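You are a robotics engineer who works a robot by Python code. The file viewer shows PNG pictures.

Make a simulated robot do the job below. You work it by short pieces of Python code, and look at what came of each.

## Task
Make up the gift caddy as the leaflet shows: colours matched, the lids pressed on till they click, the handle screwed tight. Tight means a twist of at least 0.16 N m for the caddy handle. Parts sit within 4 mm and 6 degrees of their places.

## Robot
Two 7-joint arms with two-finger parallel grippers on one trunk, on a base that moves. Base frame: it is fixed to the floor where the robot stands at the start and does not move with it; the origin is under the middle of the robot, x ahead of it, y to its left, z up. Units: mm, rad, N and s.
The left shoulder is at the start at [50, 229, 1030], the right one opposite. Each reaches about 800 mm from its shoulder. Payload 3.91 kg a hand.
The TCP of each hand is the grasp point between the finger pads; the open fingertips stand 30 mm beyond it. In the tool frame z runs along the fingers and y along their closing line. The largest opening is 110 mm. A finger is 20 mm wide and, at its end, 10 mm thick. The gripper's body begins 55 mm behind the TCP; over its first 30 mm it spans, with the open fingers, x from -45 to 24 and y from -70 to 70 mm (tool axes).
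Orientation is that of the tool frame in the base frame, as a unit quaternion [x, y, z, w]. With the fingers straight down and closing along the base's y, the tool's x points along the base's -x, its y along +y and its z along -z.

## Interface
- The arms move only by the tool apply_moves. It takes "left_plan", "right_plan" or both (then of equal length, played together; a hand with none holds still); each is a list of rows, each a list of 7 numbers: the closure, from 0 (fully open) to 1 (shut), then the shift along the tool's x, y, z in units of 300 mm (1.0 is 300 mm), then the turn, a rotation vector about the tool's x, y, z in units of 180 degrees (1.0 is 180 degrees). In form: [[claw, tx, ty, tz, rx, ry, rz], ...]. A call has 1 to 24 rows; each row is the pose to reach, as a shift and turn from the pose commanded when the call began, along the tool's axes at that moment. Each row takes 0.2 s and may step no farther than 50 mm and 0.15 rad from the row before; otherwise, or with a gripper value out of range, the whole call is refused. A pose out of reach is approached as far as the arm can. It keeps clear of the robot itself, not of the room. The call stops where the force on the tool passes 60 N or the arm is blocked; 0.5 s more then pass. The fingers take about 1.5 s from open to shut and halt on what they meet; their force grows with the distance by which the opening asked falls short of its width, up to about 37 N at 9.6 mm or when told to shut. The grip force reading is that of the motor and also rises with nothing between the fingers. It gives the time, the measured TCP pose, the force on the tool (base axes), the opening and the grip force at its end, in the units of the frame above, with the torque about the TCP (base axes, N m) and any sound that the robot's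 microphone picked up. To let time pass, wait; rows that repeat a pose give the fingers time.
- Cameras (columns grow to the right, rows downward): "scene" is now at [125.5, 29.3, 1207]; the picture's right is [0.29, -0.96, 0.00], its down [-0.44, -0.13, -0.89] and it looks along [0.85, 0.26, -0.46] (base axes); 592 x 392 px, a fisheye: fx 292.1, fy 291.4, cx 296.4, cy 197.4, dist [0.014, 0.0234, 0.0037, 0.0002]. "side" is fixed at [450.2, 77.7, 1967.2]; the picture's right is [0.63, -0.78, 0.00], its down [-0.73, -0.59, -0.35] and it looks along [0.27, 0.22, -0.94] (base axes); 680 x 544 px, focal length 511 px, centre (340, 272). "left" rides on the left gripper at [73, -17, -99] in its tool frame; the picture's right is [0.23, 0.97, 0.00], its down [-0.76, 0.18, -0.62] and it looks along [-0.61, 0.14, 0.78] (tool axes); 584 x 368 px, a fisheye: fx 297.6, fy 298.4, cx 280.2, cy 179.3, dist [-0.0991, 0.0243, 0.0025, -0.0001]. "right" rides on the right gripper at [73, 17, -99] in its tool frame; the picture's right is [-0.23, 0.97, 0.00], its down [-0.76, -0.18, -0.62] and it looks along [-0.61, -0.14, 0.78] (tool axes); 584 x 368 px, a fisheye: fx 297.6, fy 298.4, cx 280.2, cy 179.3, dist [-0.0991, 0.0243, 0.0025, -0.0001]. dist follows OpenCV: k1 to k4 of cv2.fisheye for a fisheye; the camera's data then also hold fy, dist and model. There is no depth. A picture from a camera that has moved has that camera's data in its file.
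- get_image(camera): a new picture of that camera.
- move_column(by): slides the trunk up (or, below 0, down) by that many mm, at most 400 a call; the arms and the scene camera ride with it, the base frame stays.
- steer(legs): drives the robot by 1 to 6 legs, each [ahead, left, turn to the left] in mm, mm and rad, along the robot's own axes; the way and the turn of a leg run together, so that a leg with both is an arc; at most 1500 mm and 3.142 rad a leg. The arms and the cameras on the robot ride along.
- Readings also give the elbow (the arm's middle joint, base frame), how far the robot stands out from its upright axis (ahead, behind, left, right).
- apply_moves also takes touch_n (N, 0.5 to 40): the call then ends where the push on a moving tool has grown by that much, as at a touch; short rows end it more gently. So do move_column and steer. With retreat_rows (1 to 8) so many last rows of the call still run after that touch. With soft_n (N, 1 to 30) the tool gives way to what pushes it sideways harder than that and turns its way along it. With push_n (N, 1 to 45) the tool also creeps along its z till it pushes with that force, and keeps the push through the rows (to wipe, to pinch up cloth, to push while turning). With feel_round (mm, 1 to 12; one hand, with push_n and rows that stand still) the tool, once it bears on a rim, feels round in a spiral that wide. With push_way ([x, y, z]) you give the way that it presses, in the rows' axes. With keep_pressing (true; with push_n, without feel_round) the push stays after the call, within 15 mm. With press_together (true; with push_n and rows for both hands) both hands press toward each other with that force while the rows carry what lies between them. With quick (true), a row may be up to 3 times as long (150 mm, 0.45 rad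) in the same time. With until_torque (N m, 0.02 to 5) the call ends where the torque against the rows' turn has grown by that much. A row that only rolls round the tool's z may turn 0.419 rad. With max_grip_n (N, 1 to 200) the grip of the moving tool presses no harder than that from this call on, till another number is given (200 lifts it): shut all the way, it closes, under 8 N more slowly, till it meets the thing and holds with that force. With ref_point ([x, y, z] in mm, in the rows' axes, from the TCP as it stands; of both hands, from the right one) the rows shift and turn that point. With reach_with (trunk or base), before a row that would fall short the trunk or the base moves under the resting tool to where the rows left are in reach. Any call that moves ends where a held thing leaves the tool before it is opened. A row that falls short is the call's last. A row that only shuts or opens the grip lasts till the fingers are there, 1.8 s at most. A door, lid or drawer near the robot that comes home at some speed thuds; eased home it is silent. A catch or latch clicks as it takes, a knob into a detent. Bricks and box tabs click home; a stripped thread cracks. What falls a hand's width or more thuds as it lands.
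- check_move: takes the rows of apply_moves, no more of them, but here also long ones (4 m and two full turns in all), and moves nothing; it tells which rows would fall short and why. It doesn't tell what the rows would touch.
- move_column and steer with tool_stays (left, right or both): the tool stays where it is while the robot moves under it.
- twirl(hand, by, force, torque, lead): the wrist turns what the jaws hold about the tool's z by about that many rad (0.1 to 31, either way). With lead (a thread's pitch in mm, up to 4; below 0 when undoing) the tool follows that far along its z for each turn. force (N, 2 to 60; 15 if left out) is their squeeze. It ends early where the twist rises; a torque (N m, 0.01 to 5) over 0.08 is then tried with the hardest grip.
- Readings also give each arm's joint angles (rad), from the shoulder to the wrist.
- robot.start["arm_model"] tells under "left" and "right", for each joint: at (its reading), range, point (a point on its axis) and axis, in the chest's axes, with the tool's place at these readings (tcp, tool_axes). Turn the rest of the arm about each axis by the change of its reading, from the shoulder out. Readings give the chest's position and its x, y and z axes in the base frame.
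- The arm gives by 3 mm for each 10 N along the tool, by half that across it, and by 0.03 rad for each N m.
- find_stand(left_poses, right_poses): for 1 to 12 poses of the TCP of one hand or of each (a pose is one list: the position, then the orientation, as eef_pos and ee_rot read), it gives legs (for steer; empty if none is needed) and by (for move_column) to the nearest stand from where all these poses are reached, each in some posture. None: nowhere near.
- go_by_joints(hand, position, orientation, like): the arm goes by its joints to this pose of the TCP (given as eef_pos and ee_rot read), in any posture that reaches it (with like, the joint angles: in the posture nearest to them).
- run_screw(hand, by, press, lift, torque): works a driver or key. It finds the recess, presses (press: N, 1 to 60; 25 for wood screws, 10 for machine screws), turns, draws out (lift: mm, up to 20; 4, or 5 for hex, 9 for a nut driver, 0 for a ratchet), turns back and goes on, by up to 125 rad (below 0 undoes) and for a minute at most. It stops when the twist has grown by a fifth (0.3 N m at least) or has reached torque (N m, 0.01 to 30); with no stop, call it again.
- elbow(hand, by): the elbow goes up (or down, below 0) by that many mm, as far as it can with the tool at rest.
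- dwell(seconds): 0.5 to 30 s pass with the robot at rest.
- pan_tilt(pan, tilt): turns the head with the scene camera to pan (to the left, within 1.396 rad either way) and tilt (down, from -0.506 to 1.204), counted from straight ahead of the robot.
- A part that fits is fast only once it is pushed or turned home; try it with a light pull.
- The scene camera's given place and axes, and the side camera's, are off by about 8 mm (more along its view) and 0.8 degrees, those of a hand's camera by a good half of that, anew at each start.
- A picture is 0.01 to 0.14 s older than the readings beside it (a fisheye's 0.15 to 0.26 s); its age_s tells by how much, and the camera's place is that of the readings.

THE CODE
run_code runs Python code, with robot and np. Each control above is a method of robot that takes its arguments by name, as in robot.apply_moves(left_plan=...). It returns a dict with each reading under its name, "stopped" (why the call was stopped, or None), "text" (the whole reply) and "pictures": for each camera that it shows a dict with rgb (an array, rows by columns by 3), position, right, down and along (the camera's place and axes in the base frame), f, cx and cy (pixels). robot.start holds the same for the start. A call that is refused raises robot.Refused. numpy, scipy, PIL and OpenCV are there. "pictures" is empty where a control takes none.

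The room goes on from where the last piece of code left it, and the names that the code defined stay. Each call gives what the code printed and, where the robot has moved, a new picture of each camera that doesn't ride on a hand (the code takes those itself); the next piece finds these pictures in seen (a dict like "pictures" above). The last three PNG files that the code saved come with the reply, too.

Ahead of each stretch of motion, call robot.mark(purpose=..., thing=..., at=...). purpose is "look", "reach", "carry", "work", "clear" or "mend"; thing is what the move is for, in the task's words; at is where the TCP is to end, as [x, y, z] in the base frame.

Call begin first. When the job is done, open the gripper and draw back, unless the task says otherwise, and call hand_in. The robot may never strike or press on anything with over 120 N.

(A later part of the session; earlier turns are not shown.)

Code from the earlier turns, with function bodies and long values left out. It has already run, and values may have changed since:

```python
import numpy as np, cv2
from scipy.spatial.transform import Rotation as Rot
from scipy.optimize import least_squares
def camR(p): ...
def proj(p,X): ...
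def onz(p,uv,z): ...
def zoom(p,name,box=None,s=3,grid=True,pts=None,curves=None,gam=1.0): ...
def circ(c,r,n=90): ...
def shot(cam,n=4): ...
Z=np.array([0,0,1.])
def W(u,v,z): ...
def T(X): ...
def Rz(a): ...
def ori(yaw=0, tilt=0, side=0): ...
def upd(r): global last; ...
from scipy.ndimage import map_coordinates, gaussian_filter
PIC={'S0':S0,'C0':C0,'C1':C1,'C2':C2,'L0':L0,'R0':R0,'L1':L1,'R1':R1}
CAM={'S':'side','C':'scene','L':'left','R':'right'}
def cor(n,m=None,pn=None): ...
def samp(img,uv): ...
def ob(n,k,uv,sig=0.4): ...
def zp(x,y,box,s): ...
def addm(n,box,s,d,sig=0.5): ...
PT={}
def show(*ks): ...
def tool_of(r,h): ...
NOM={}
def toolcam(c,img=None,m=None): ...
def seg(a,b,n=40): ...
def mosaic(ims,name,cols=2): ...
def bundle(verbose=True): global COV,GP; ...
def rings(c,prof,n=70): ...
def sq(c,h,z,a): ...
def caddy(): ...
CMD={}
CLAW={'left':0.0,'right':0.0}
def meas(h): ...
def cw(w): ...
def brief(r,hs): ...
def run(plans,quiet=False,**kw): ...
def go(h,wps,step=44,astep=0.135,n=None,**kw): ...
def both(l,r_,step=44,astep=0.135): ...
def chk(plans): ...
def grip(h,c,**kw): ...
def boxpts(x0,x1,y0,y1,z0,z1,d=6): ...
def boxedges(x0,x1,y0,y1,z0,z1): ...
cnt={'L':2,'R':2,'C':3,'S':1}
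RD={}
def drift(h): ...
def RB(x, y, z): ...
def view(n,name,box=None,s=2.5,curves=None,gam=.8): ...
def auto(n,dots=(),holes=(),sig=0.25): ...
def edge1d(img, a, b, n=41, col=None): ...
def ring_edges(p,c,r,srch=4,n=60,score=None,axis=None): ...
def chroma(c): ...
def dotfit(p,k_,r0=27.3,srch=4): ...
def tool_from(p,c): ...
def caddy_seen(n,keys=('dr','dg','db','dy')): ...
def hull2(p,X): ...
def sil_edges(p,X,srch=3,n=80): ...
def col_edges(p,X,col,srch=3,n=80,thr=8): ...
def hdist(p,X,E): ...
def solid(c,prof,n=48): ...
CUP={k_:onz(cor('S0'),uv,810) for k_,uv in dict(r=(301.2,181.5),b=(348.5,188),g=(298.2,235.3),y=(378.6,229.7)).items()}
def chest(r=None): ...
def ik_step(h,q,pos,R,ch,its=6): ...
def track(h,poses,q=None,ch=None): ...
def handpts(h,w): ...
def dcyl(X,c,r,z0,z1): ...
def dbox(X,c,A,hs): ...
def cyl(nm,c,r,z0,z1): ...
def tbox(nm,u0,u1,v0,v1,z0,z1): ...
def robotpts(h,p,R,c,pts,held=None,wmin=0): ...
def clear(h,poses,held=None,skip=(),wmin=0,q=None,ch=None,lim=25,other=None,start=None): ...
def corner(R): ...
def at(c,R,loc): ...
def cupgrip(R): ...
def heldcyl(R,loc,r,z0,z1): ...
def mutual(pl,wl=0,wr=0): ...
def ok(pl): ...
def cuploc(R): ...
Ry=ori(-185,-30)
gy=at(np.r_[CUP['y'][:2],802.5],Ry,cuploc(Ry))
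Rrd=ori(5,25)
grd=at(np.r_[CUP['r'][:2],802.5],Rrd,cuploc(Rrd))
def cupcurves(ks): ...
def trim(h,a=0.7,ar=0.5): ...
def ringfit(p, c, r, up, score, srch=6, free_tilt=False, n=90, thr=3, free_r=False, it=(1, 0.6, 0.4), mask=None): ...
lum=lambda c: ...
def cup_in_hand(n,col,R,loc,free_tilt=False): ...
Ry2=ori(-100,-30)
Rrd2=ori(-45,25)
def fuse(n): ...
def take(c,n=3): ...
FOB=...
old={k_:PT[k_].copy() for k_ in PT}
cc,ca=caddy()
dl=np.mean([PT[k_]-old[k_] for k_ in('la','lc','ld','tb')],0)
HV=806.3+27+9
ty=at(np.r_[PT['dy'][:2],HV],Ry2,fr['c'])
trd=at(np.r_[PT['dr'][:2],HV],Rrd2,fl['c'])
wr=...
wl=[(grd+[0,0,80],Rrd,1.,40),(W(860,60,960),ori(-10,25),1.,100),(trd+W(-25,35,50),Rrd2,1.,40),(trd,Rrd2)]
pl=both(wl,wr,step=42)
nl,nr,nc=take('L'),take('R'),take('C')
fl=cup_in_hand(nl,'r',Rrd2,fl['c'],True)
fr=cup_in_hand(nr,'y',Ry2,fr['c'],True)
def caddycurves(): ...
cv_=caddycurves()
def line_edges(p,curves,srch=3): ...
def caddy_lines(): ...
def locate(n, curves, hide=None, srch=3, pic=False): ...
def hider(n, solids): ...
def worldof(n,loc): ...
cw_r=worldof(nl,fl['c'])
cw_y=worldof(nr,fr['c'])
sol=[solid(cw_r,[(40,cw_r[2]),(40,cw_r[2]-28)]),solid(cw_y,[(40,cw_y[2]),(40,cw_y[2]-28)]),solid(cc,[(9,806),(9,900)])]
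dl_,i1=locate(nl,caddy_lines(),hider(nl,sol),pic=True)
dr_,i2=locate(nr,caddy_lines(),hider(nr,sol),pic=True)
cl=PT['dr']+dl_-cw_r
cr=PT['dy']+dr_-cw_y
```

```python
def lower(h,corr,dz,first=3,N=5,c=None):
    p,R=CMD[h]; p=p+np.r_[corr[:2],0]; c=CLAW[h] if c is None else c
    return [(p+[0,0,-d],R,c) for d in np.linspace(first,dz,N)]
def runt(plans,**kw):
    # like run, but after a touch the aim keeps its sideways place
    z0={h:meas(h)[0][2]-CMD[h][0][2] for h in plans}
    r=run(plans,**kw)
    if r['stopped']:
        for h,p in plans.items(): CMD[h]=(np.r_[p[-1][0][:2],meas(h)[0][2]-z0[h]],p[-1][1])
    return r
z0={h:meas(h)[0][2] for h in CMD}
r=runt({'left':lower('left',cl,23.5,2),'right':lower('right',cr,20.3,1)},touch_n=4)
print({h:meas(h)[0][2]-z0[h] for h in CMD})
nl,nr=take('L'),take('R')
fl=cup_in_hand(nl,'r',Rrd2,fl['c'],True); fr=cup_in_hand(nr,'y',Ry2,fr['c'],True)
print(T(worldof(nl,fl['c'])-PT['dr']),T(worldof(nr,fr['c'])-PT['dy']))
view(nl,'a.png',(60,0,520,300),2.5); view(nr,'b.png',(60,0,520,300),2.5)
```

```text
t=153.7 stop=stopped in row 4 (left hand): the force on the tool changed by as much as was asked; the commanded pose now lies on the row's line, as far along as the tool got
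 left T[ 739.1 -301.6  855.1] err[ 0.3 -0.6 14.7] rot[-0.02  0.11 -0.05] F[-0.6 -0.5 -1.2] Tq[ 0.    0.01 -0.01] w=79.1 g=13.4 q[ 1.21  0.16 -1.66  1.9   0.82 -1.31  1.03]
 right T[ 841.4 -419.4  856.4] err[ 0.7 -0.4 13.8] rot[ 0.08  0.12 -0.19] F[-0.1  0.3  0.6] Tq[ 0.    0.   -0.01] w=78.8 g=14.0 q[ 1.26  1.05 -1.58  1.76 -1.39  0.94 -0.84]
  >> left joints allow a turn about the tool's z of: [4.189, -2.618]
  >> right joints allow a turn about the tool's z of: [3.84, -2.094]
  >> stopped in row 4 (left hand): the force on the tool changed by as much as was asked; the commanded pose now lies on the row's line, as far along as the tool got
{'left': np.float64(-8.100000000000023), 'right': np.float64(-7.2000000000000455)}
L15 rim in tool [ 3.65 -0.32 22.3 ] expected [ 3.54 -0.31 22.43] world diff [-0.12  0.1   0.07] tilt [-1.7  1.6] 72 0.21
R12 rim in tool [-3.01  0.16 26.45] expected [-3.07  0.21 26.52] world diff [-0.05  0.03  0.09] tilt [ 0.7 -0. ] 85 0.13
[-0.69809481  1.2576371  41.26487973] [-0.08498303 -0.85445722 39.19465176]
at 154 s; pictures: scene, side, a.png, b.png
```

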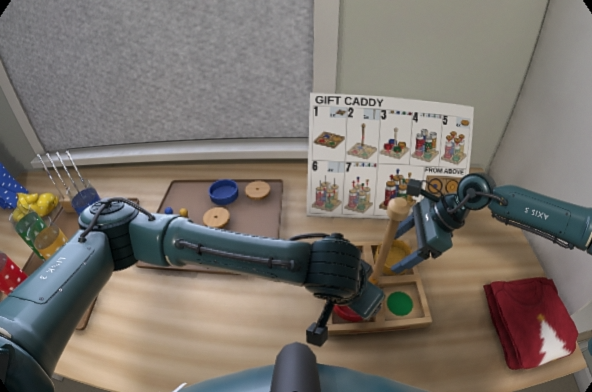

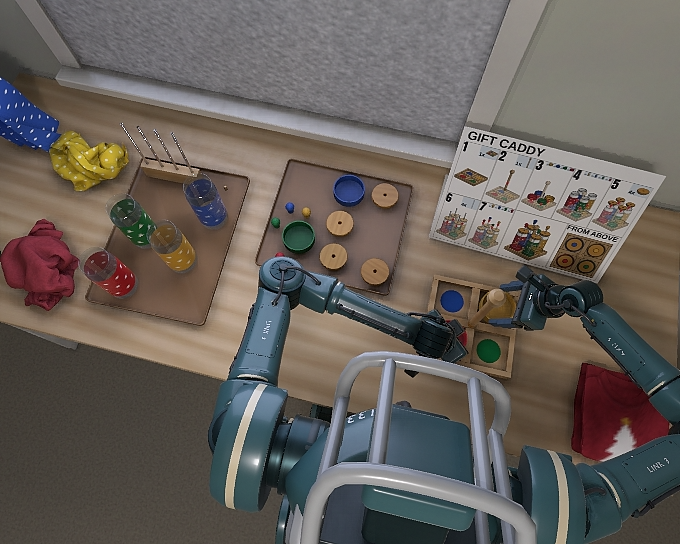

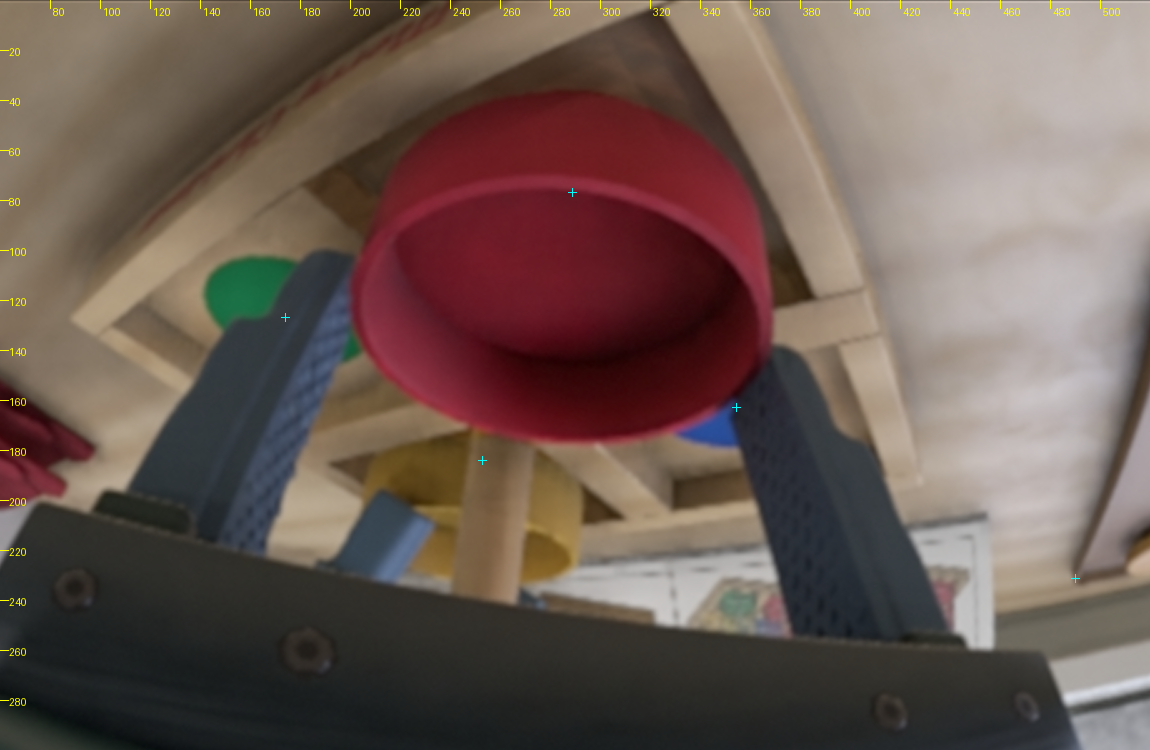

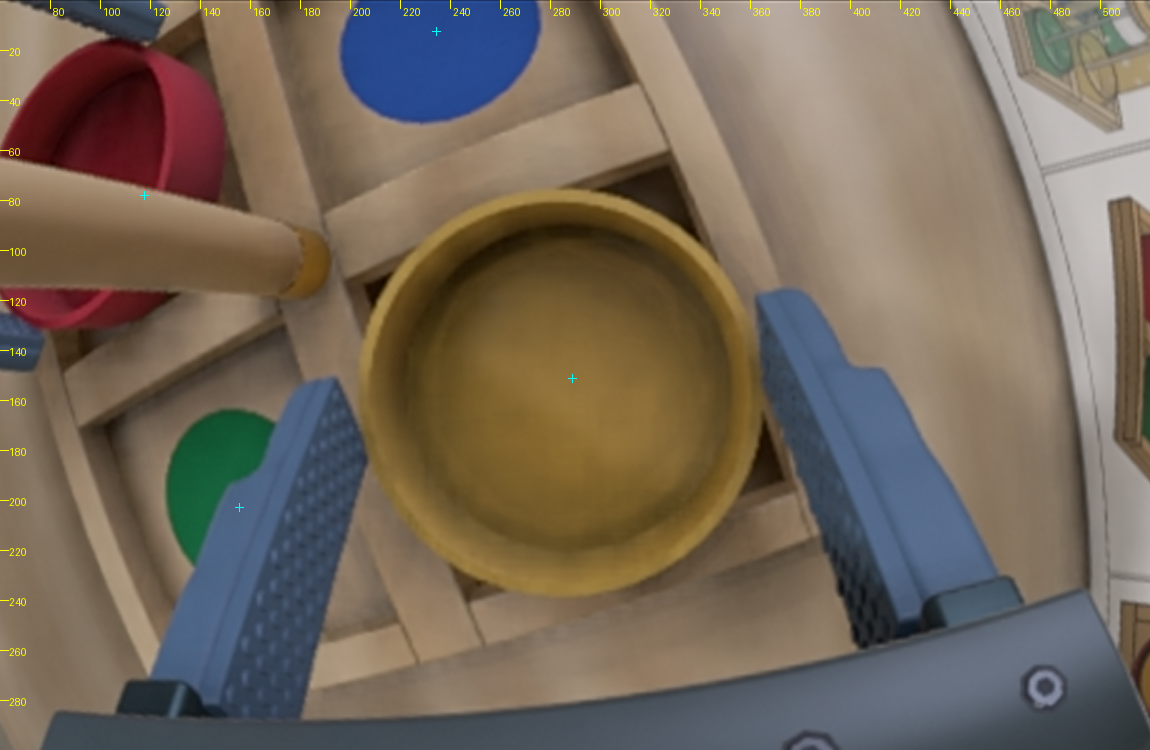

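```python
cw_r=worldof(nl,fl['c']); cw_y=worldof(nr,fr['c'])
sol=[solid(cw_r,[(40,cw_r[2]),(40,cw_r[2]-28)]),solid(cw_y,[(40,cw_y[2]),(40,cw_y[2]-28)]),solid(cc,[(9,806),(9,900)])]
dl_=locate(nl,caddy_lines(),hider(nl,sol)); dr_=locate(nr,caddy_lines(),hider(nr,sol))
def shifted(n,d): p=cor(n); p['position']=p['position']-d; return p
pL,pR=shifted(nl,dl_),shifted(nr,dr_)
upw=tool_from(cor(nl),'L')[1]@fl['up']; cr_=cw_r-dl_; print('rim rel. cell',T(cr_-PT['dr']),'bottom',T(cr_-27*upw-PT['dr']), 'yellow',T(cw_y-dr_-PT['dy']))
def tring(c,up,r,n=120):
    a=np.cross(up,[0,1,0]); a/=np.linalg.norm(a); return c+circ([0,0,0],r,n)@np.c_[a,np.cross(up,a),up].T
cs=[tring(cr_,upw,39.4),tring(cr_-27*upw,upw,39.4)]+caddy_lines()+rings(cw_y-dr_,[(39.4,(cw_y-dr_)[2]),(39.4,(cw_y-dr_)[2]-27)],120)
zoom(pR,'a.png',(40,0,200,170),8,curves=[proj(pR,c) for c in cs],gam=.7); zoom(pL,'b.png',(180,10,400,245),6,curves=[proj(pL,c) for c in cs],gam=.7)
```

```text
L15 shift [-0.77  1.2  -0.43] 136 of 214
R12 shift [0.29 0.21 0.41] 194 of 290
rim rel. cell [ 0.07161749  0.05910118 41.6917244 ] bottom [ 0.8006576  -0.68721293 14.71188904] yellow [-0.37292674 -1.05988547 38.78059032]
at 154 s; pictures: a.png, b.png
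```

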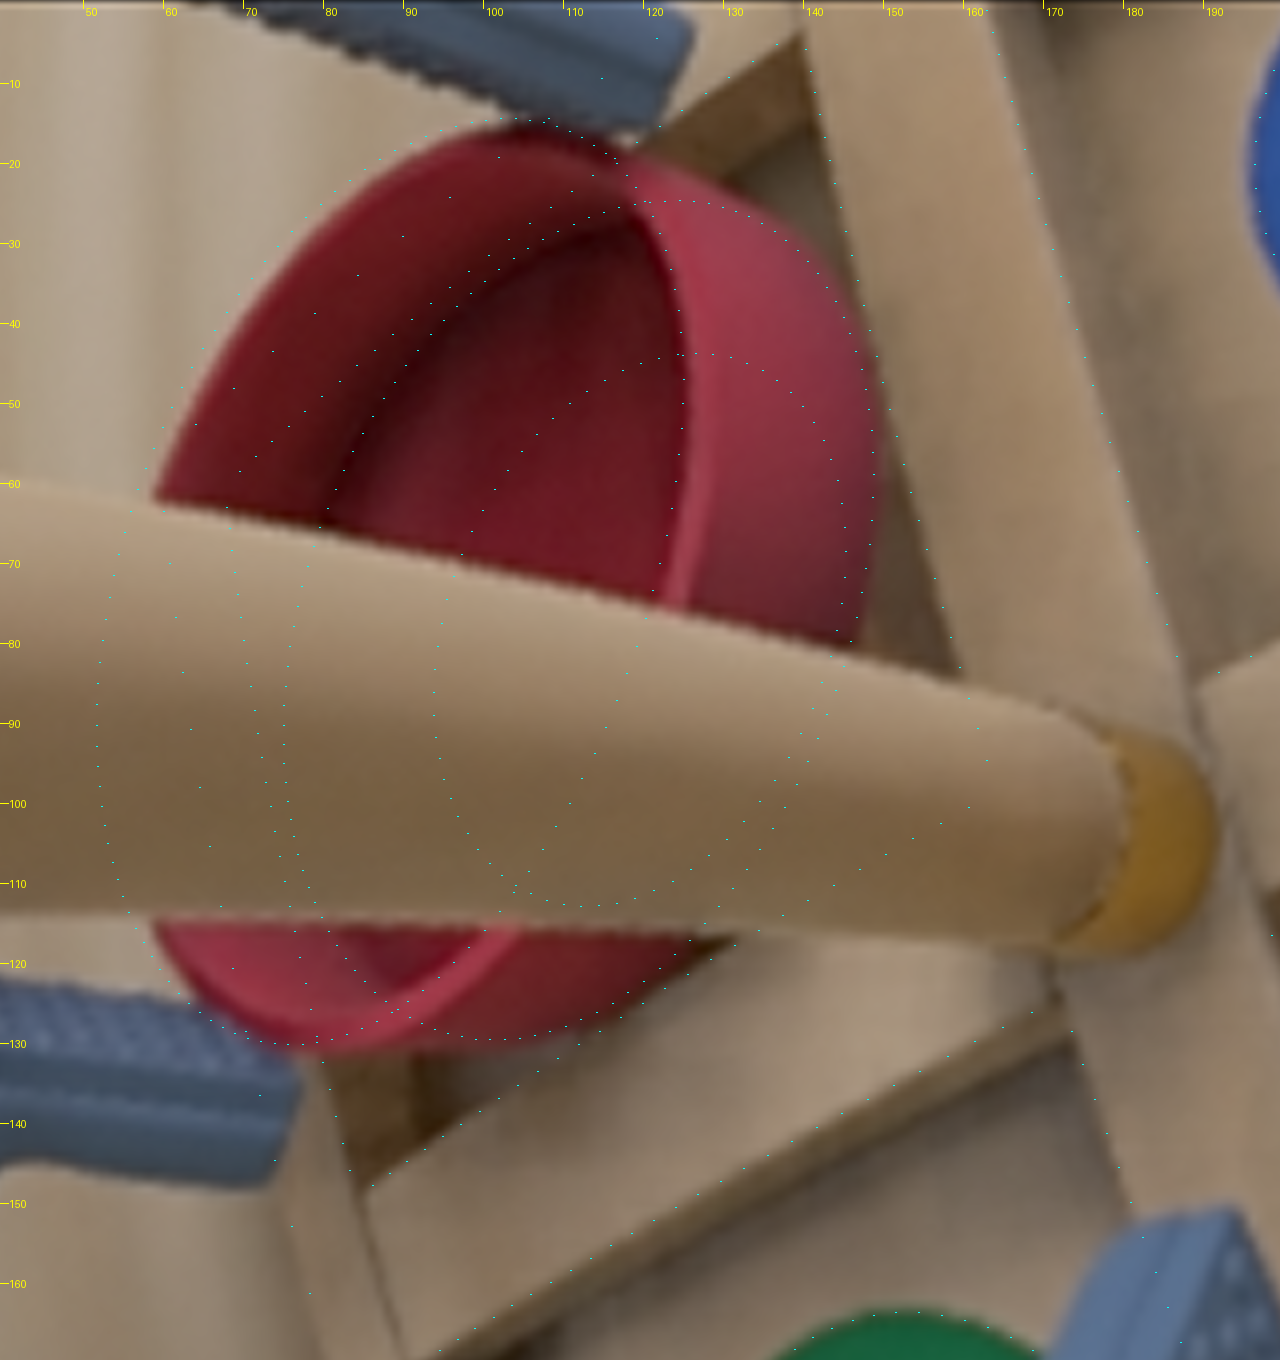

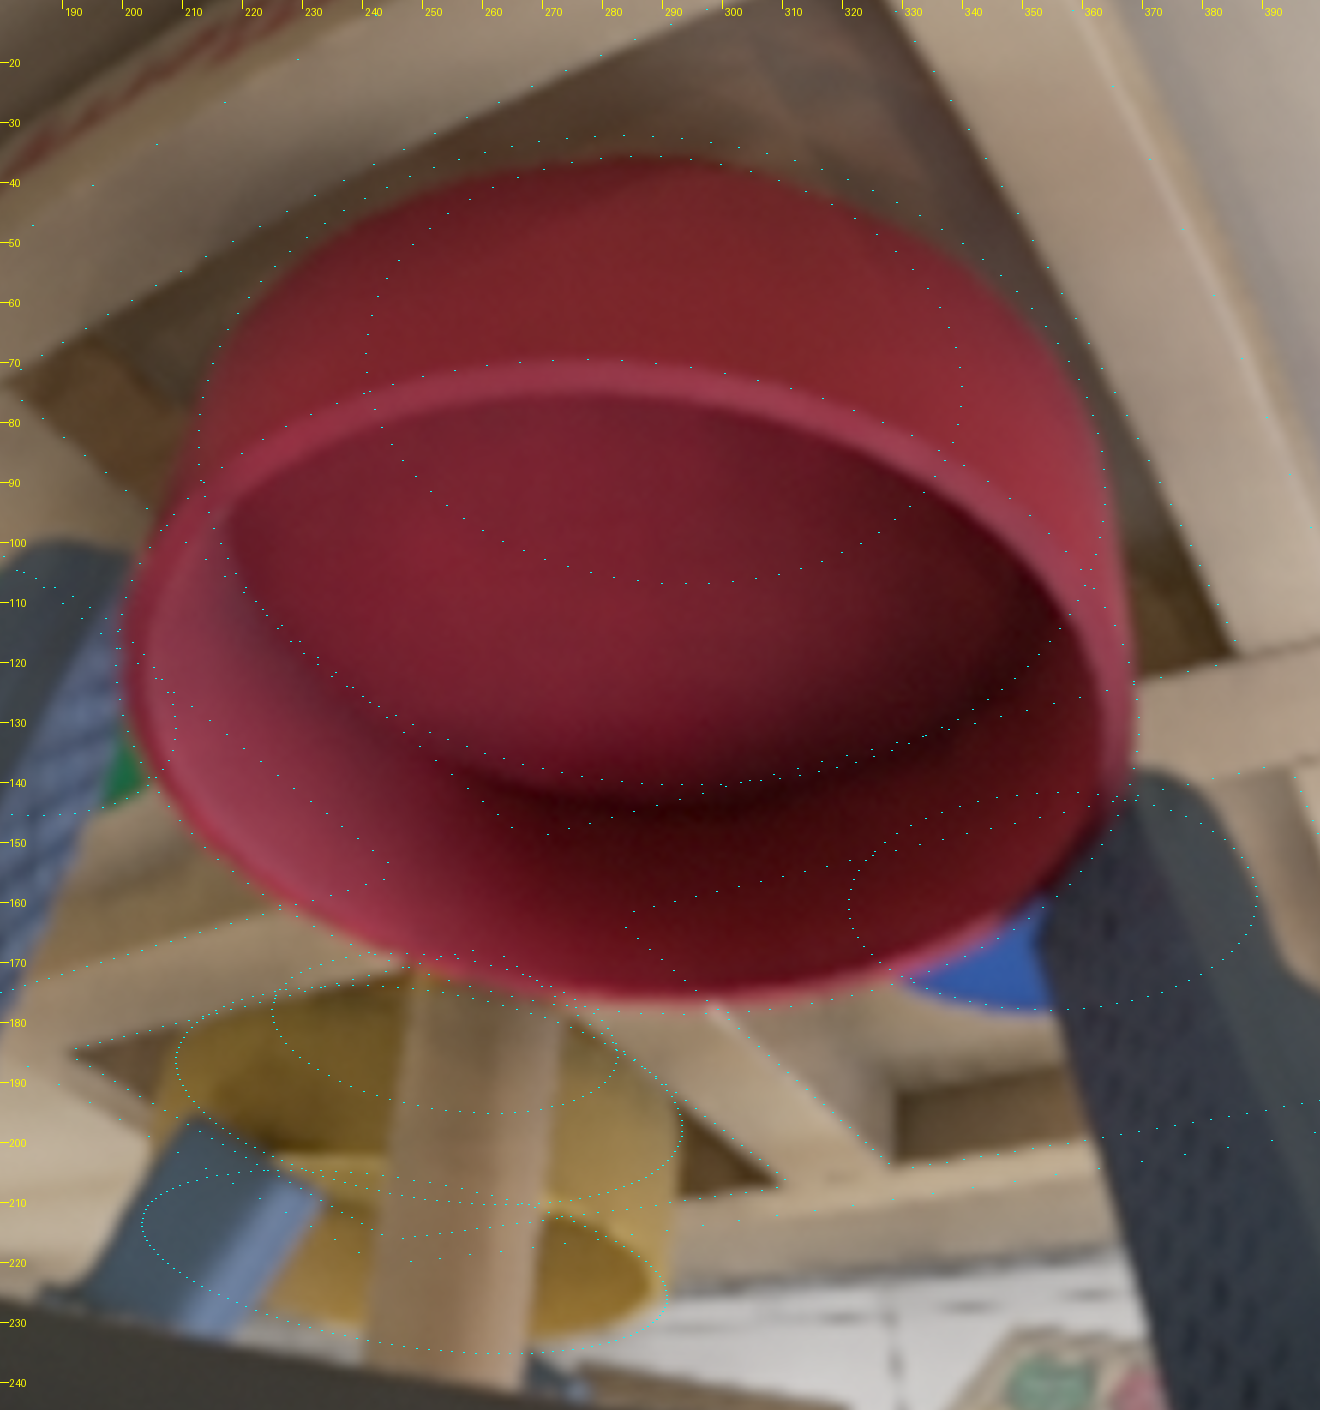

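```python
z0={h:meas(h)[0][2] for h in CMD}
r=runt({'left':lower('left',W(-1.2,1.4,0),18,-0.3,6),'right':lower('right',W(0.3,0.8,0),15,-0.3,6)},touch_n=4)
print({h:meas(h)[0][2]-z0[h] for h in CMD})
nl,nr=take('L'),take('R')
fl=cup_in_hand(nl,'r',Rrd2,fl['c'],True); fr=cup_in_hand(nr,'y',Ry2,fr['c'],True)
print(T(worldof(nl,fl['c'])-PT['dr']),T(worldof(nr,fr['c'])-PT['dy']))
view(nl,'a.png',(60,0,520,300),2.5); view(nr,'b.png',(60,0,520,300),2.5)
```

```text
t=154.9 stop=stopped in row 4 (right hand): the force on the tool changed by as much as was asked; the commanded pose now lies on the row's line, as far along as the tool got
 left T[ 737.  -300.   852.6] err[-0.6 -0.4 14.8] rot[-0.02  0.11 -0.05] F[-0.4 -0.2 -0.2] Tq[ 0.03 -0.01  0.02] w=79.1 g=13.6 q[ 1.2   0.16 -1.66  1.9   0.81 -1.31  1.03]
 right T[ 839.8 -418.4  855.5] err[-1.2 -0.2 14.8] rot[ 0.08  0.12 -0.19] F[0.2 0.1 1. ] Tq[0.04 0.03 0.  ] w=78.7 g=13.9 q[ 1.25  1.05 -1.58  1.76 -1.39  0.93 -0.83]
  >> left joints allow a turn about the tool's z of: [4.189, -2.618]
  >> right joints allow a turn about the tool's z of: [3.84, -2.094]
  >> stopped in row 4 (right hand): the force on the tool changed by as much as was asked; the commanded pose now lies on the row's line, as far along as the tool got
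{'left': np.float64(-2.5), 'right': np.float64(-0.8999999999999773)}
L16 rim in tool [ 3.77 -0.35 22.1 ] expected [ 3.65 -0.32 22.3 ] world diff [-0.16  0.12  0.13] tilt [-1.5  1.5] 75 0.2
R13 rim in tool [-2.97  0.16 26.56] expected [-3.01  0.16 26.45] world diff [ 0.02  0.08 -0.08] tilt [1.1 0.9] 88 0.1
[-3.36044867  2.39830532 39.12754077] [-1.8746803  -0.57063866 38.26308753]
at 155 s; pictures: scene, side, a.png, b.png
```

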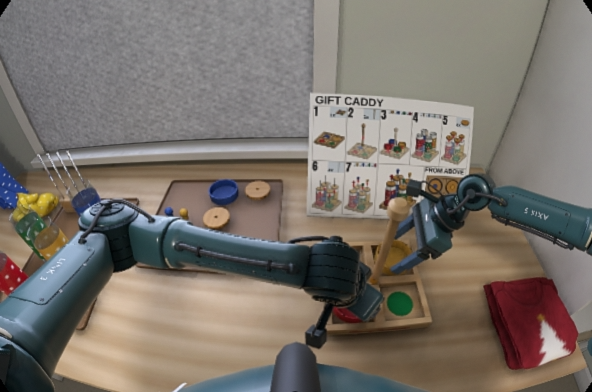

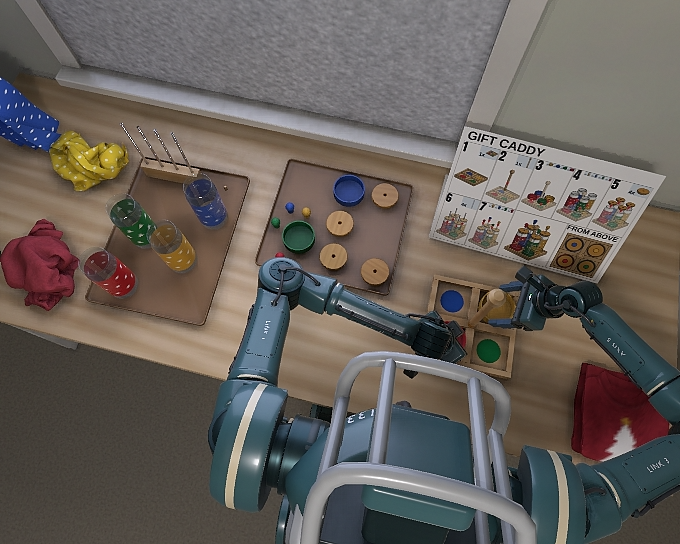

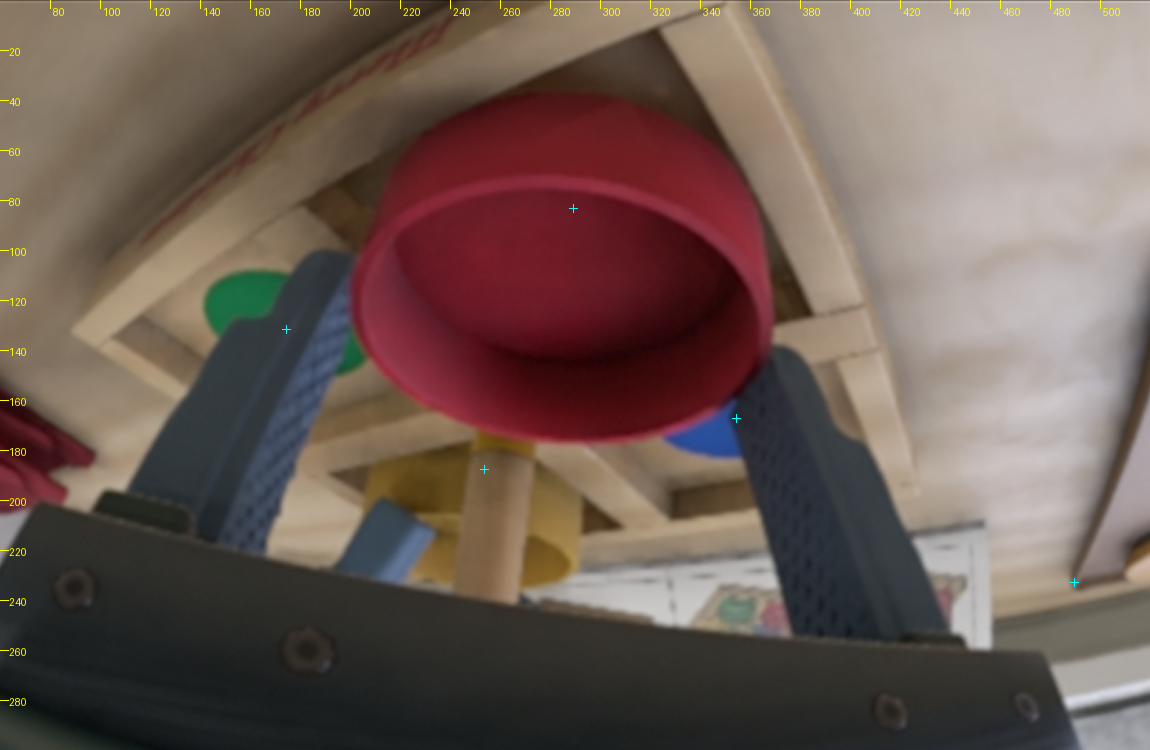

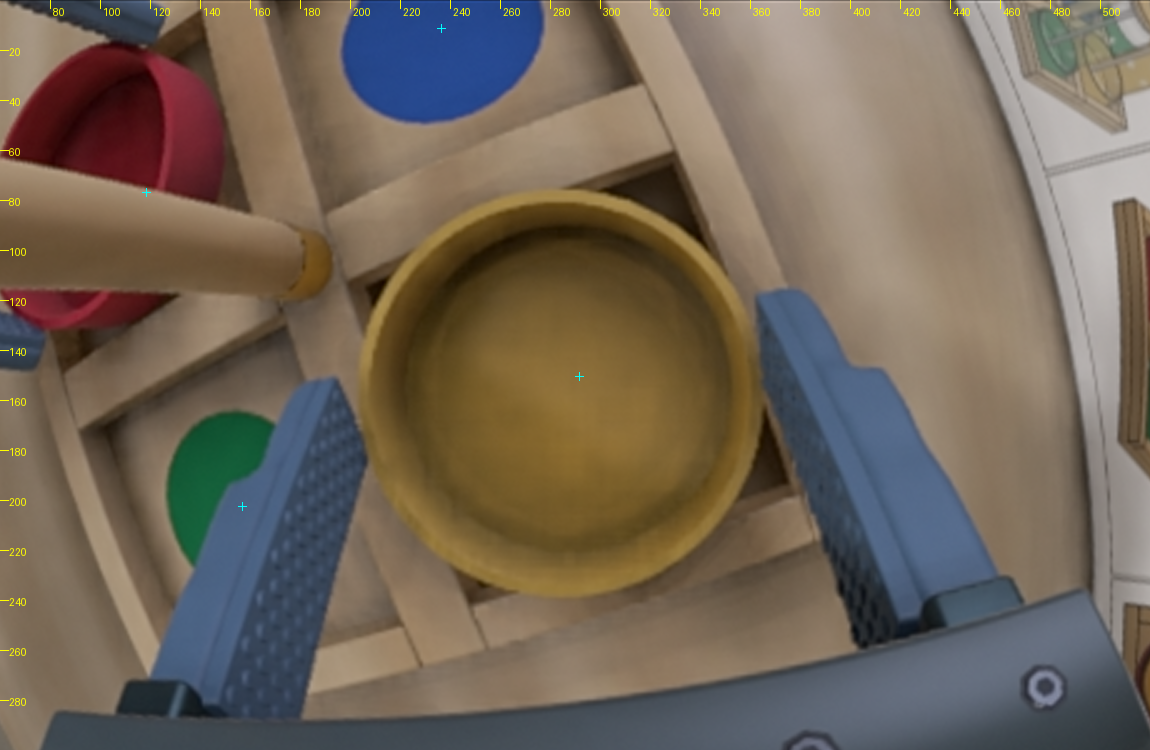

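```python
cw_r=worldof(nl,fl['c']); cw_y=worldof(nr,fr['c'])
sol=[solid(cw_r,[(40,cw_r[2]),(40,cw_r[2]-28)]),solid(cw_y,[(40,cw_y[2]),(40,cw_y[2]-28)]),solid(cc,[(9,806),(9,900)])]
dl_=locate(nl,caddy_lines(),hider(nl,sol)); dr_=locate(nr,caddy_lines(),hider(nr,sol))
pL,pR=shifted(nl,dl_),shifted(nr,dr_)
upr=tool_from(cor(nl),'L')[1]@fl['up']; upy=tool_from(cor(nr),'R')[1]@fr['up']; cr_=cw_r-dl_; cy_=cw_y-dr_
print('red rim',T(cr_-PT['dr']),'bottom',T(cr_-25*upr-PT['dr'])); print('yellow rim',T(cy_-PT['dy']),'bottom',T(cy_-25*upy-PT['dy']))
# cell edges one by one, in the right camera
zt=cc[2]+14
for n,p_ in((nr,pR),('R2',cor('R2')),('R3',cor('R3')),('L6',cor('L6'))):
  for k_ in('dy','db','dg','dr'):
    q=sq(PT[k_],41,zt,ca); o=[]
    for i,nm in enumerate(('+u','-v','-u','+v')):
        X,Nn,E=line_edges(p_,[q[i*30+1:i*30+29]],3)
        m=~hider(n,sol if n==nr else [])(E) if len(E) else []
        if np.sum(m)>=3:
            d=(onz(p_,E[m],zt)-PT[k_])@Rz(ca); o.append('%s %.1f(%d)'%(nm,np.median(d[:,i%2]),m.sum()))
    print(n,k_,o)
cs=[tring(cr_,upr,39.4),tring(cr_-25*upr,upr,39.4),tring(cy_,upy,39.4),tring(cy_-25*upy,upy,39.4)]+caddy_lines()
zoom(pR,'a.png',(170,50,400,270),6,curves=[proj(pR,c) for c in cs],gam=.7); zoom(pL,'b.png',(170,160,330,250),9,curves=[proj(pL,c) for c in cs],gam=.7)
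zoom(pR,'c.png',(40,0,200,170),7,curves=[proj(pR,c) for c in cs],gam=.7)
```

```text
L16 shift [-1.3   0.79  0.07] 125 of 209
R13 shift [-0.88 -0.24  0.2 ] 201 of 290
red rim [-2.05623737  1.60355828 39.05500104] bottom [-1.43831152  0.96002852 14.07092537]
yellow rim [-0.99064968 -0.32796815 38.06800587] bottom [-1.53701799 -0.69272306 13.07663865]
R13 dy ['+u 40.8(7)', '-v -41.1(5)', '-u -41.3(5)', '+v 41.3(11)']
R13 db ['+u 40.8(7)', '-v -41.0(25)', '-u -40.8(24)']
R13 dg ['+u 40.9(11)', '-v -41.0(6)', '-u -40.8(21)', '+v 41.0(28)']
R13 dr ['+u 41.0(17)', '-v -40.8(11)', '-u -41.1(4)', '+v 40.9(6)']
R2 dy ['+u 40.7(28)', '-v -41.0(11)', '-u -41.0(28)', '+v 40.8(28)']
R2 db ['+u 40.9(20)', '-v -41.2(19)', '-u -40.7(26)']
R2 dg ['+u 41.0(28)', '-v -41.2(19)', '-u -40.6(21)', '+v 40.6(28)']
R2 dr ['+u 41.0(28)', '-v -41.0(24)', '-u -40.3(28)', '+v 40.4(21)']
R3 dy ['+u 40.5(28)', '-v -40.9(18)', '-u -40.9(28)', '+v 40.5(28)']
R3 db ['-v -41.7(25)', '-u -40.8(5)']
R3 dg ['+u 41.2(28)', '-v -41.2(12)', '-u -40.1(28)', '+v 40.1(28)']
R3 dr ['+u 41.1(6)', '-v -41.8(25)', '-u -39.6(22)']
L6 dy ['+u 40.6(5)', '-v -40.5(16)', '-u -40.5(28)']
L6 db ['+u 41.0(26)', '-v -38.9(12)', '-u -40.3(28)', '+v 40.5(28)']
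L6 dg ['+u 41.3(28)', '-v -40.8(12)', '+v 40.7(16)']
L6 dr ['+u 41.3(28)', '-v -41.0(15)', '+v 40.7(17)']
at 155 s; pictures: a.png, b.png, c.png
```

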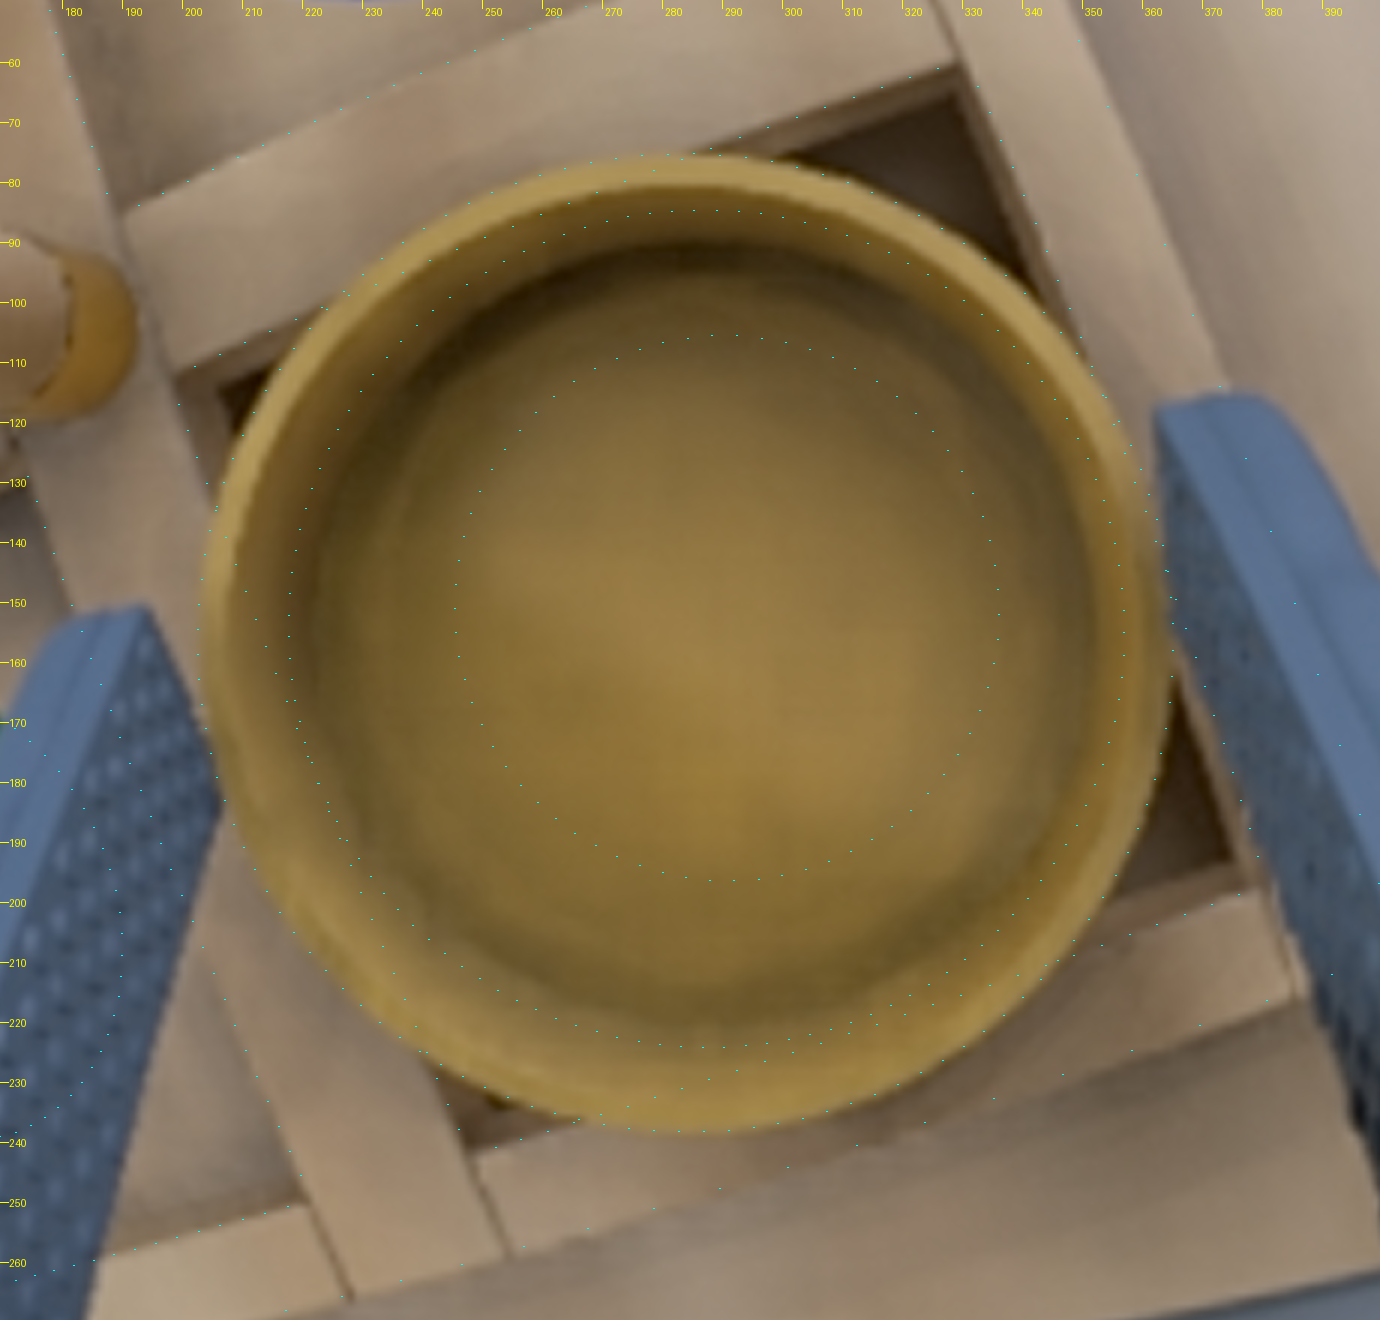

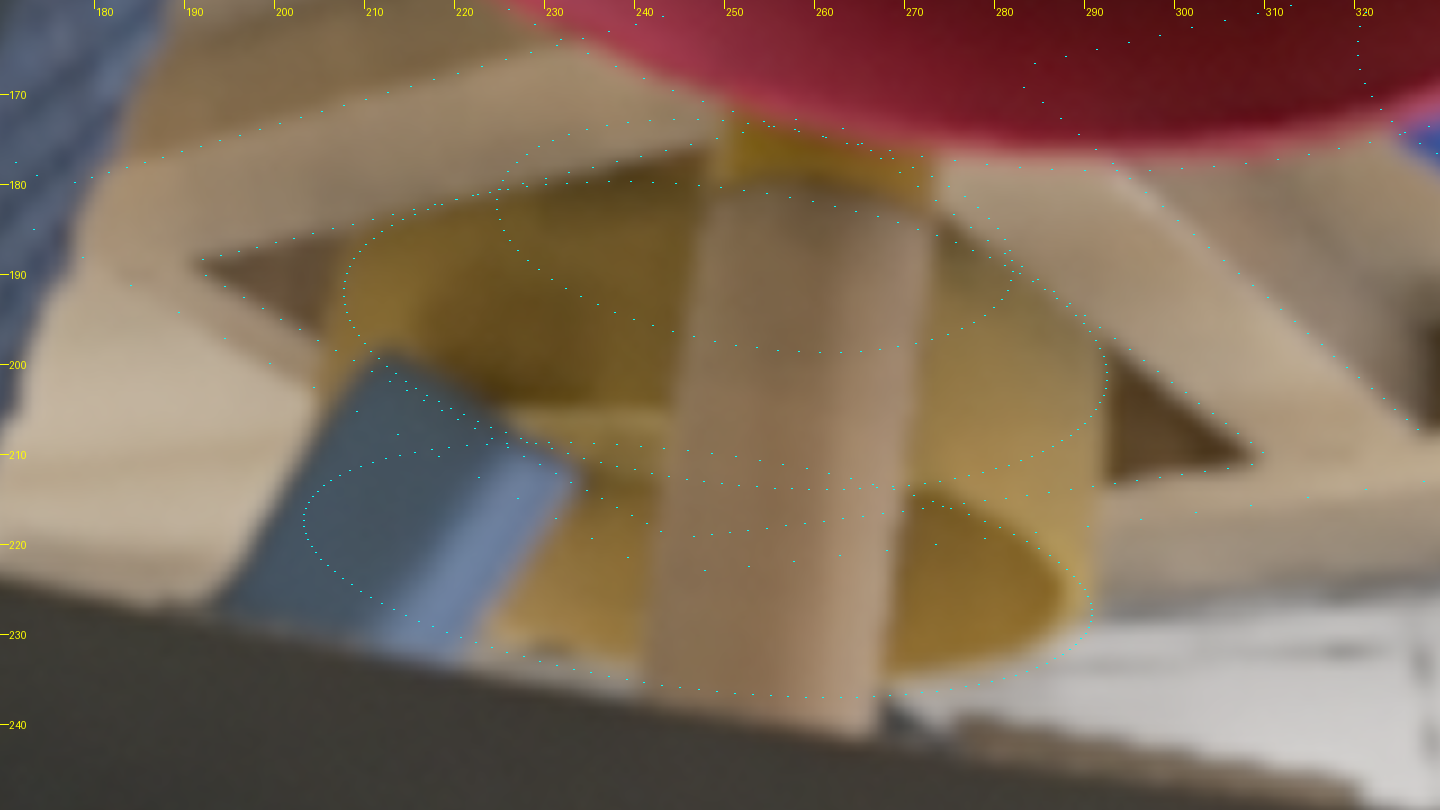

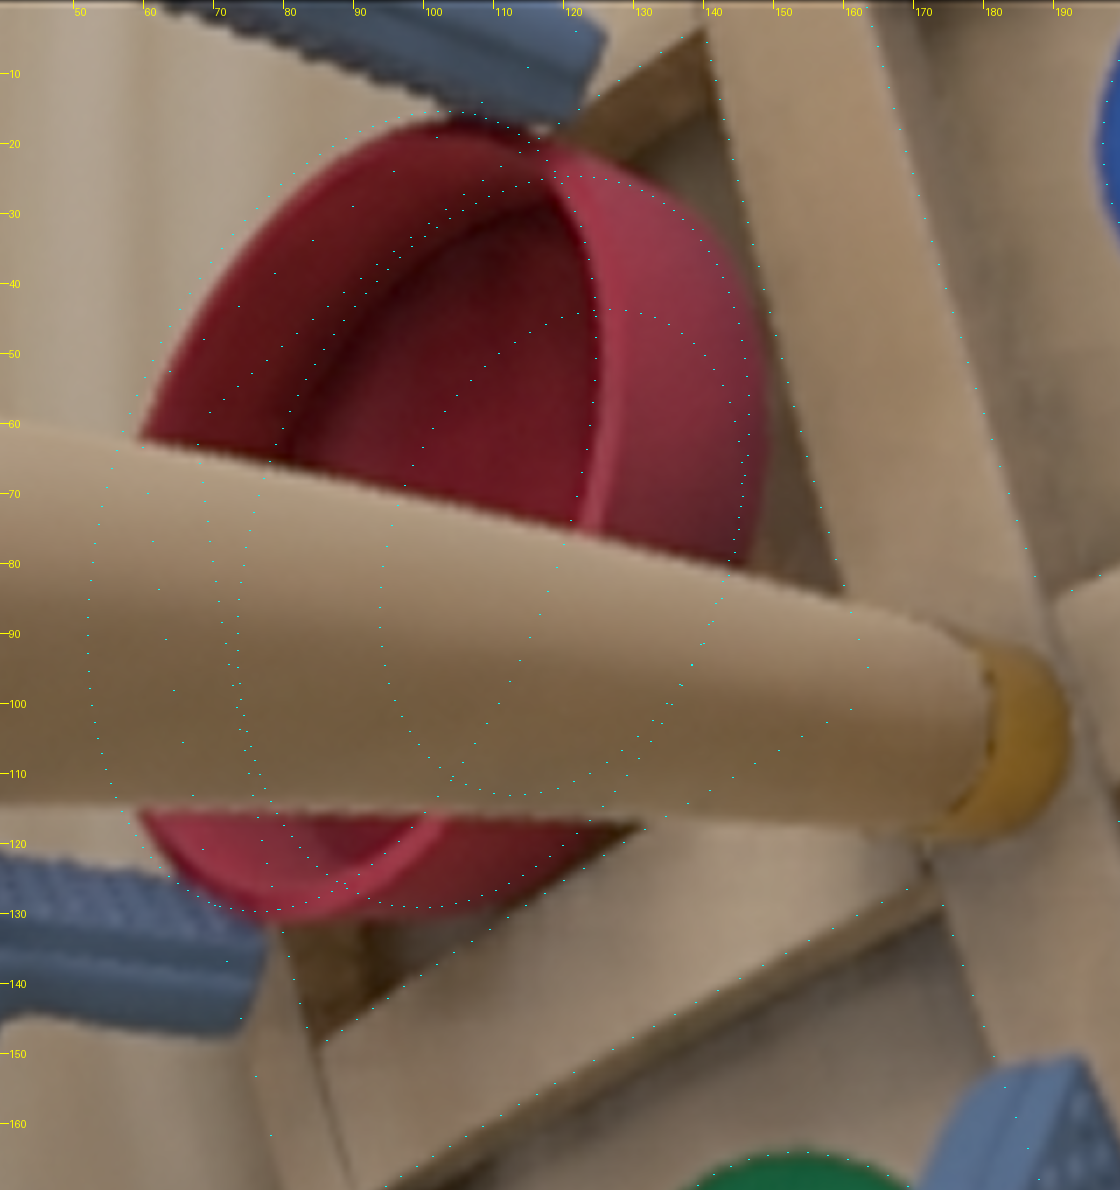

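```python
def cylpts(c,tx,ty,r,h,n=72):
    up=np.array([tx,ty,1.]); up/=np.linalg.norm(up); return np.vstack([tring(c,up,r,n),tring(c-h*up,up,r,n)])
def gedges(p,X,keep,srch=3,n=140):
    uv,nr_,s,c,ok_=sil_edges(p,X,srch,n); c=gaussian_filter(c,(0,1.5,0)); g=np.linalg.norm(np.gradient(c,axis=1),axis=2)
    j=np.argmax(g[:,8:-8],1)+8; i=np.arange(n); d=np.clip((g[i,j-1]-g[i,j+1])/(2*(g[i,j-1]-2*g[i,j]+g[i,j+1])-1e-9),-1,1)
    E=uv+nr_*(s[j]+.25*d)[:,None]; ok_&=(j>8)&(j<len(s)-9)&(g[i,j]>1.5)&keep(E); return E[ok_]
x=np.r_[cr_,upr[:2],cy_-[0,0,1.5],upy[:2],39.9,26]
X_=lambda x,i:cylpts(x[5*i:5*i+3],x[5*i+3],x[5*i+4],x[10],x[11])
keepf={('L',0):lambda E:E[:,0]>0,('R',0):lambda E:(E[:,1]<60)|((E[:,0]>140)&(E[:,1]<78))|((E[:,1]>117)&(E[:,0]<100)),
('L',1):lambda E:((E[:,0]>271)&(E[:,1]>200))|((E[:,0]<210)&(E[:,1]>187)&(E[:,1]<204))|((E[:,0]>224)&(E[:,0]<239)&(E[:,1]>225)),('R',1):lambda E:E[:,0]>0}
pp={'L':pL,'R':pR}
for sr in(3,2,2):
    ED={k_:gedges(pp[k_[0]],X_(x,k_[1]),f_,sr) for k_,f_ in keepf.items()}
    s=least_squares(lambda y:np.r_[np.concatenate([hdist(pp[k_[0]],X_(y,k_[1]),E) for k_,E in ED.items()]),(y[3:5]-upr[:2])/0.01,(y[8:10]-upy[:2])/0.01],x,loss='cauchy',f_scale=0.3,x_scale=[1,1,1,.02,.02]*2+[1,1]); x=s.x
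print('r,h',x[10:],np.median(abs(s.fun)))
for i,k_ in enumerate(('dr','dy')):
    up=np.r_[x[5*i+3:5*i+5],1]; print(k_,'rim',T(x[5*i:5*i+3]-PT[k_]).round(2),'bottom',T(x[5*i:5*i+3]-x[11]*up-PT[k_]).round(2),np.degrees(T(up)[:2]).round(1))
mosaic([zoom(pp[c],None,b,3.5,pts=np.vstack([ED[(c,0)],ED[(c,1)]]),curves=[proj(pp[c],X_(x,i)) for i in(0,1)]) for c,b in(('L',(180,10,400,250)),('R',(40,0,380,250)))],'a.png',1)
```

```text
r,h [39.99316762 23.27880008] 0.20553483405973338
dr rim [-0.7   0.64 37.09] bottom [-0.21 -0.13 13.81] [-1.2  1.9]
dy rim [-1.2  -0.29 35.96] bottom [-1.87 -0.94 12.68] [1.6 1.6]
at 155 s; pictures: a.png
```

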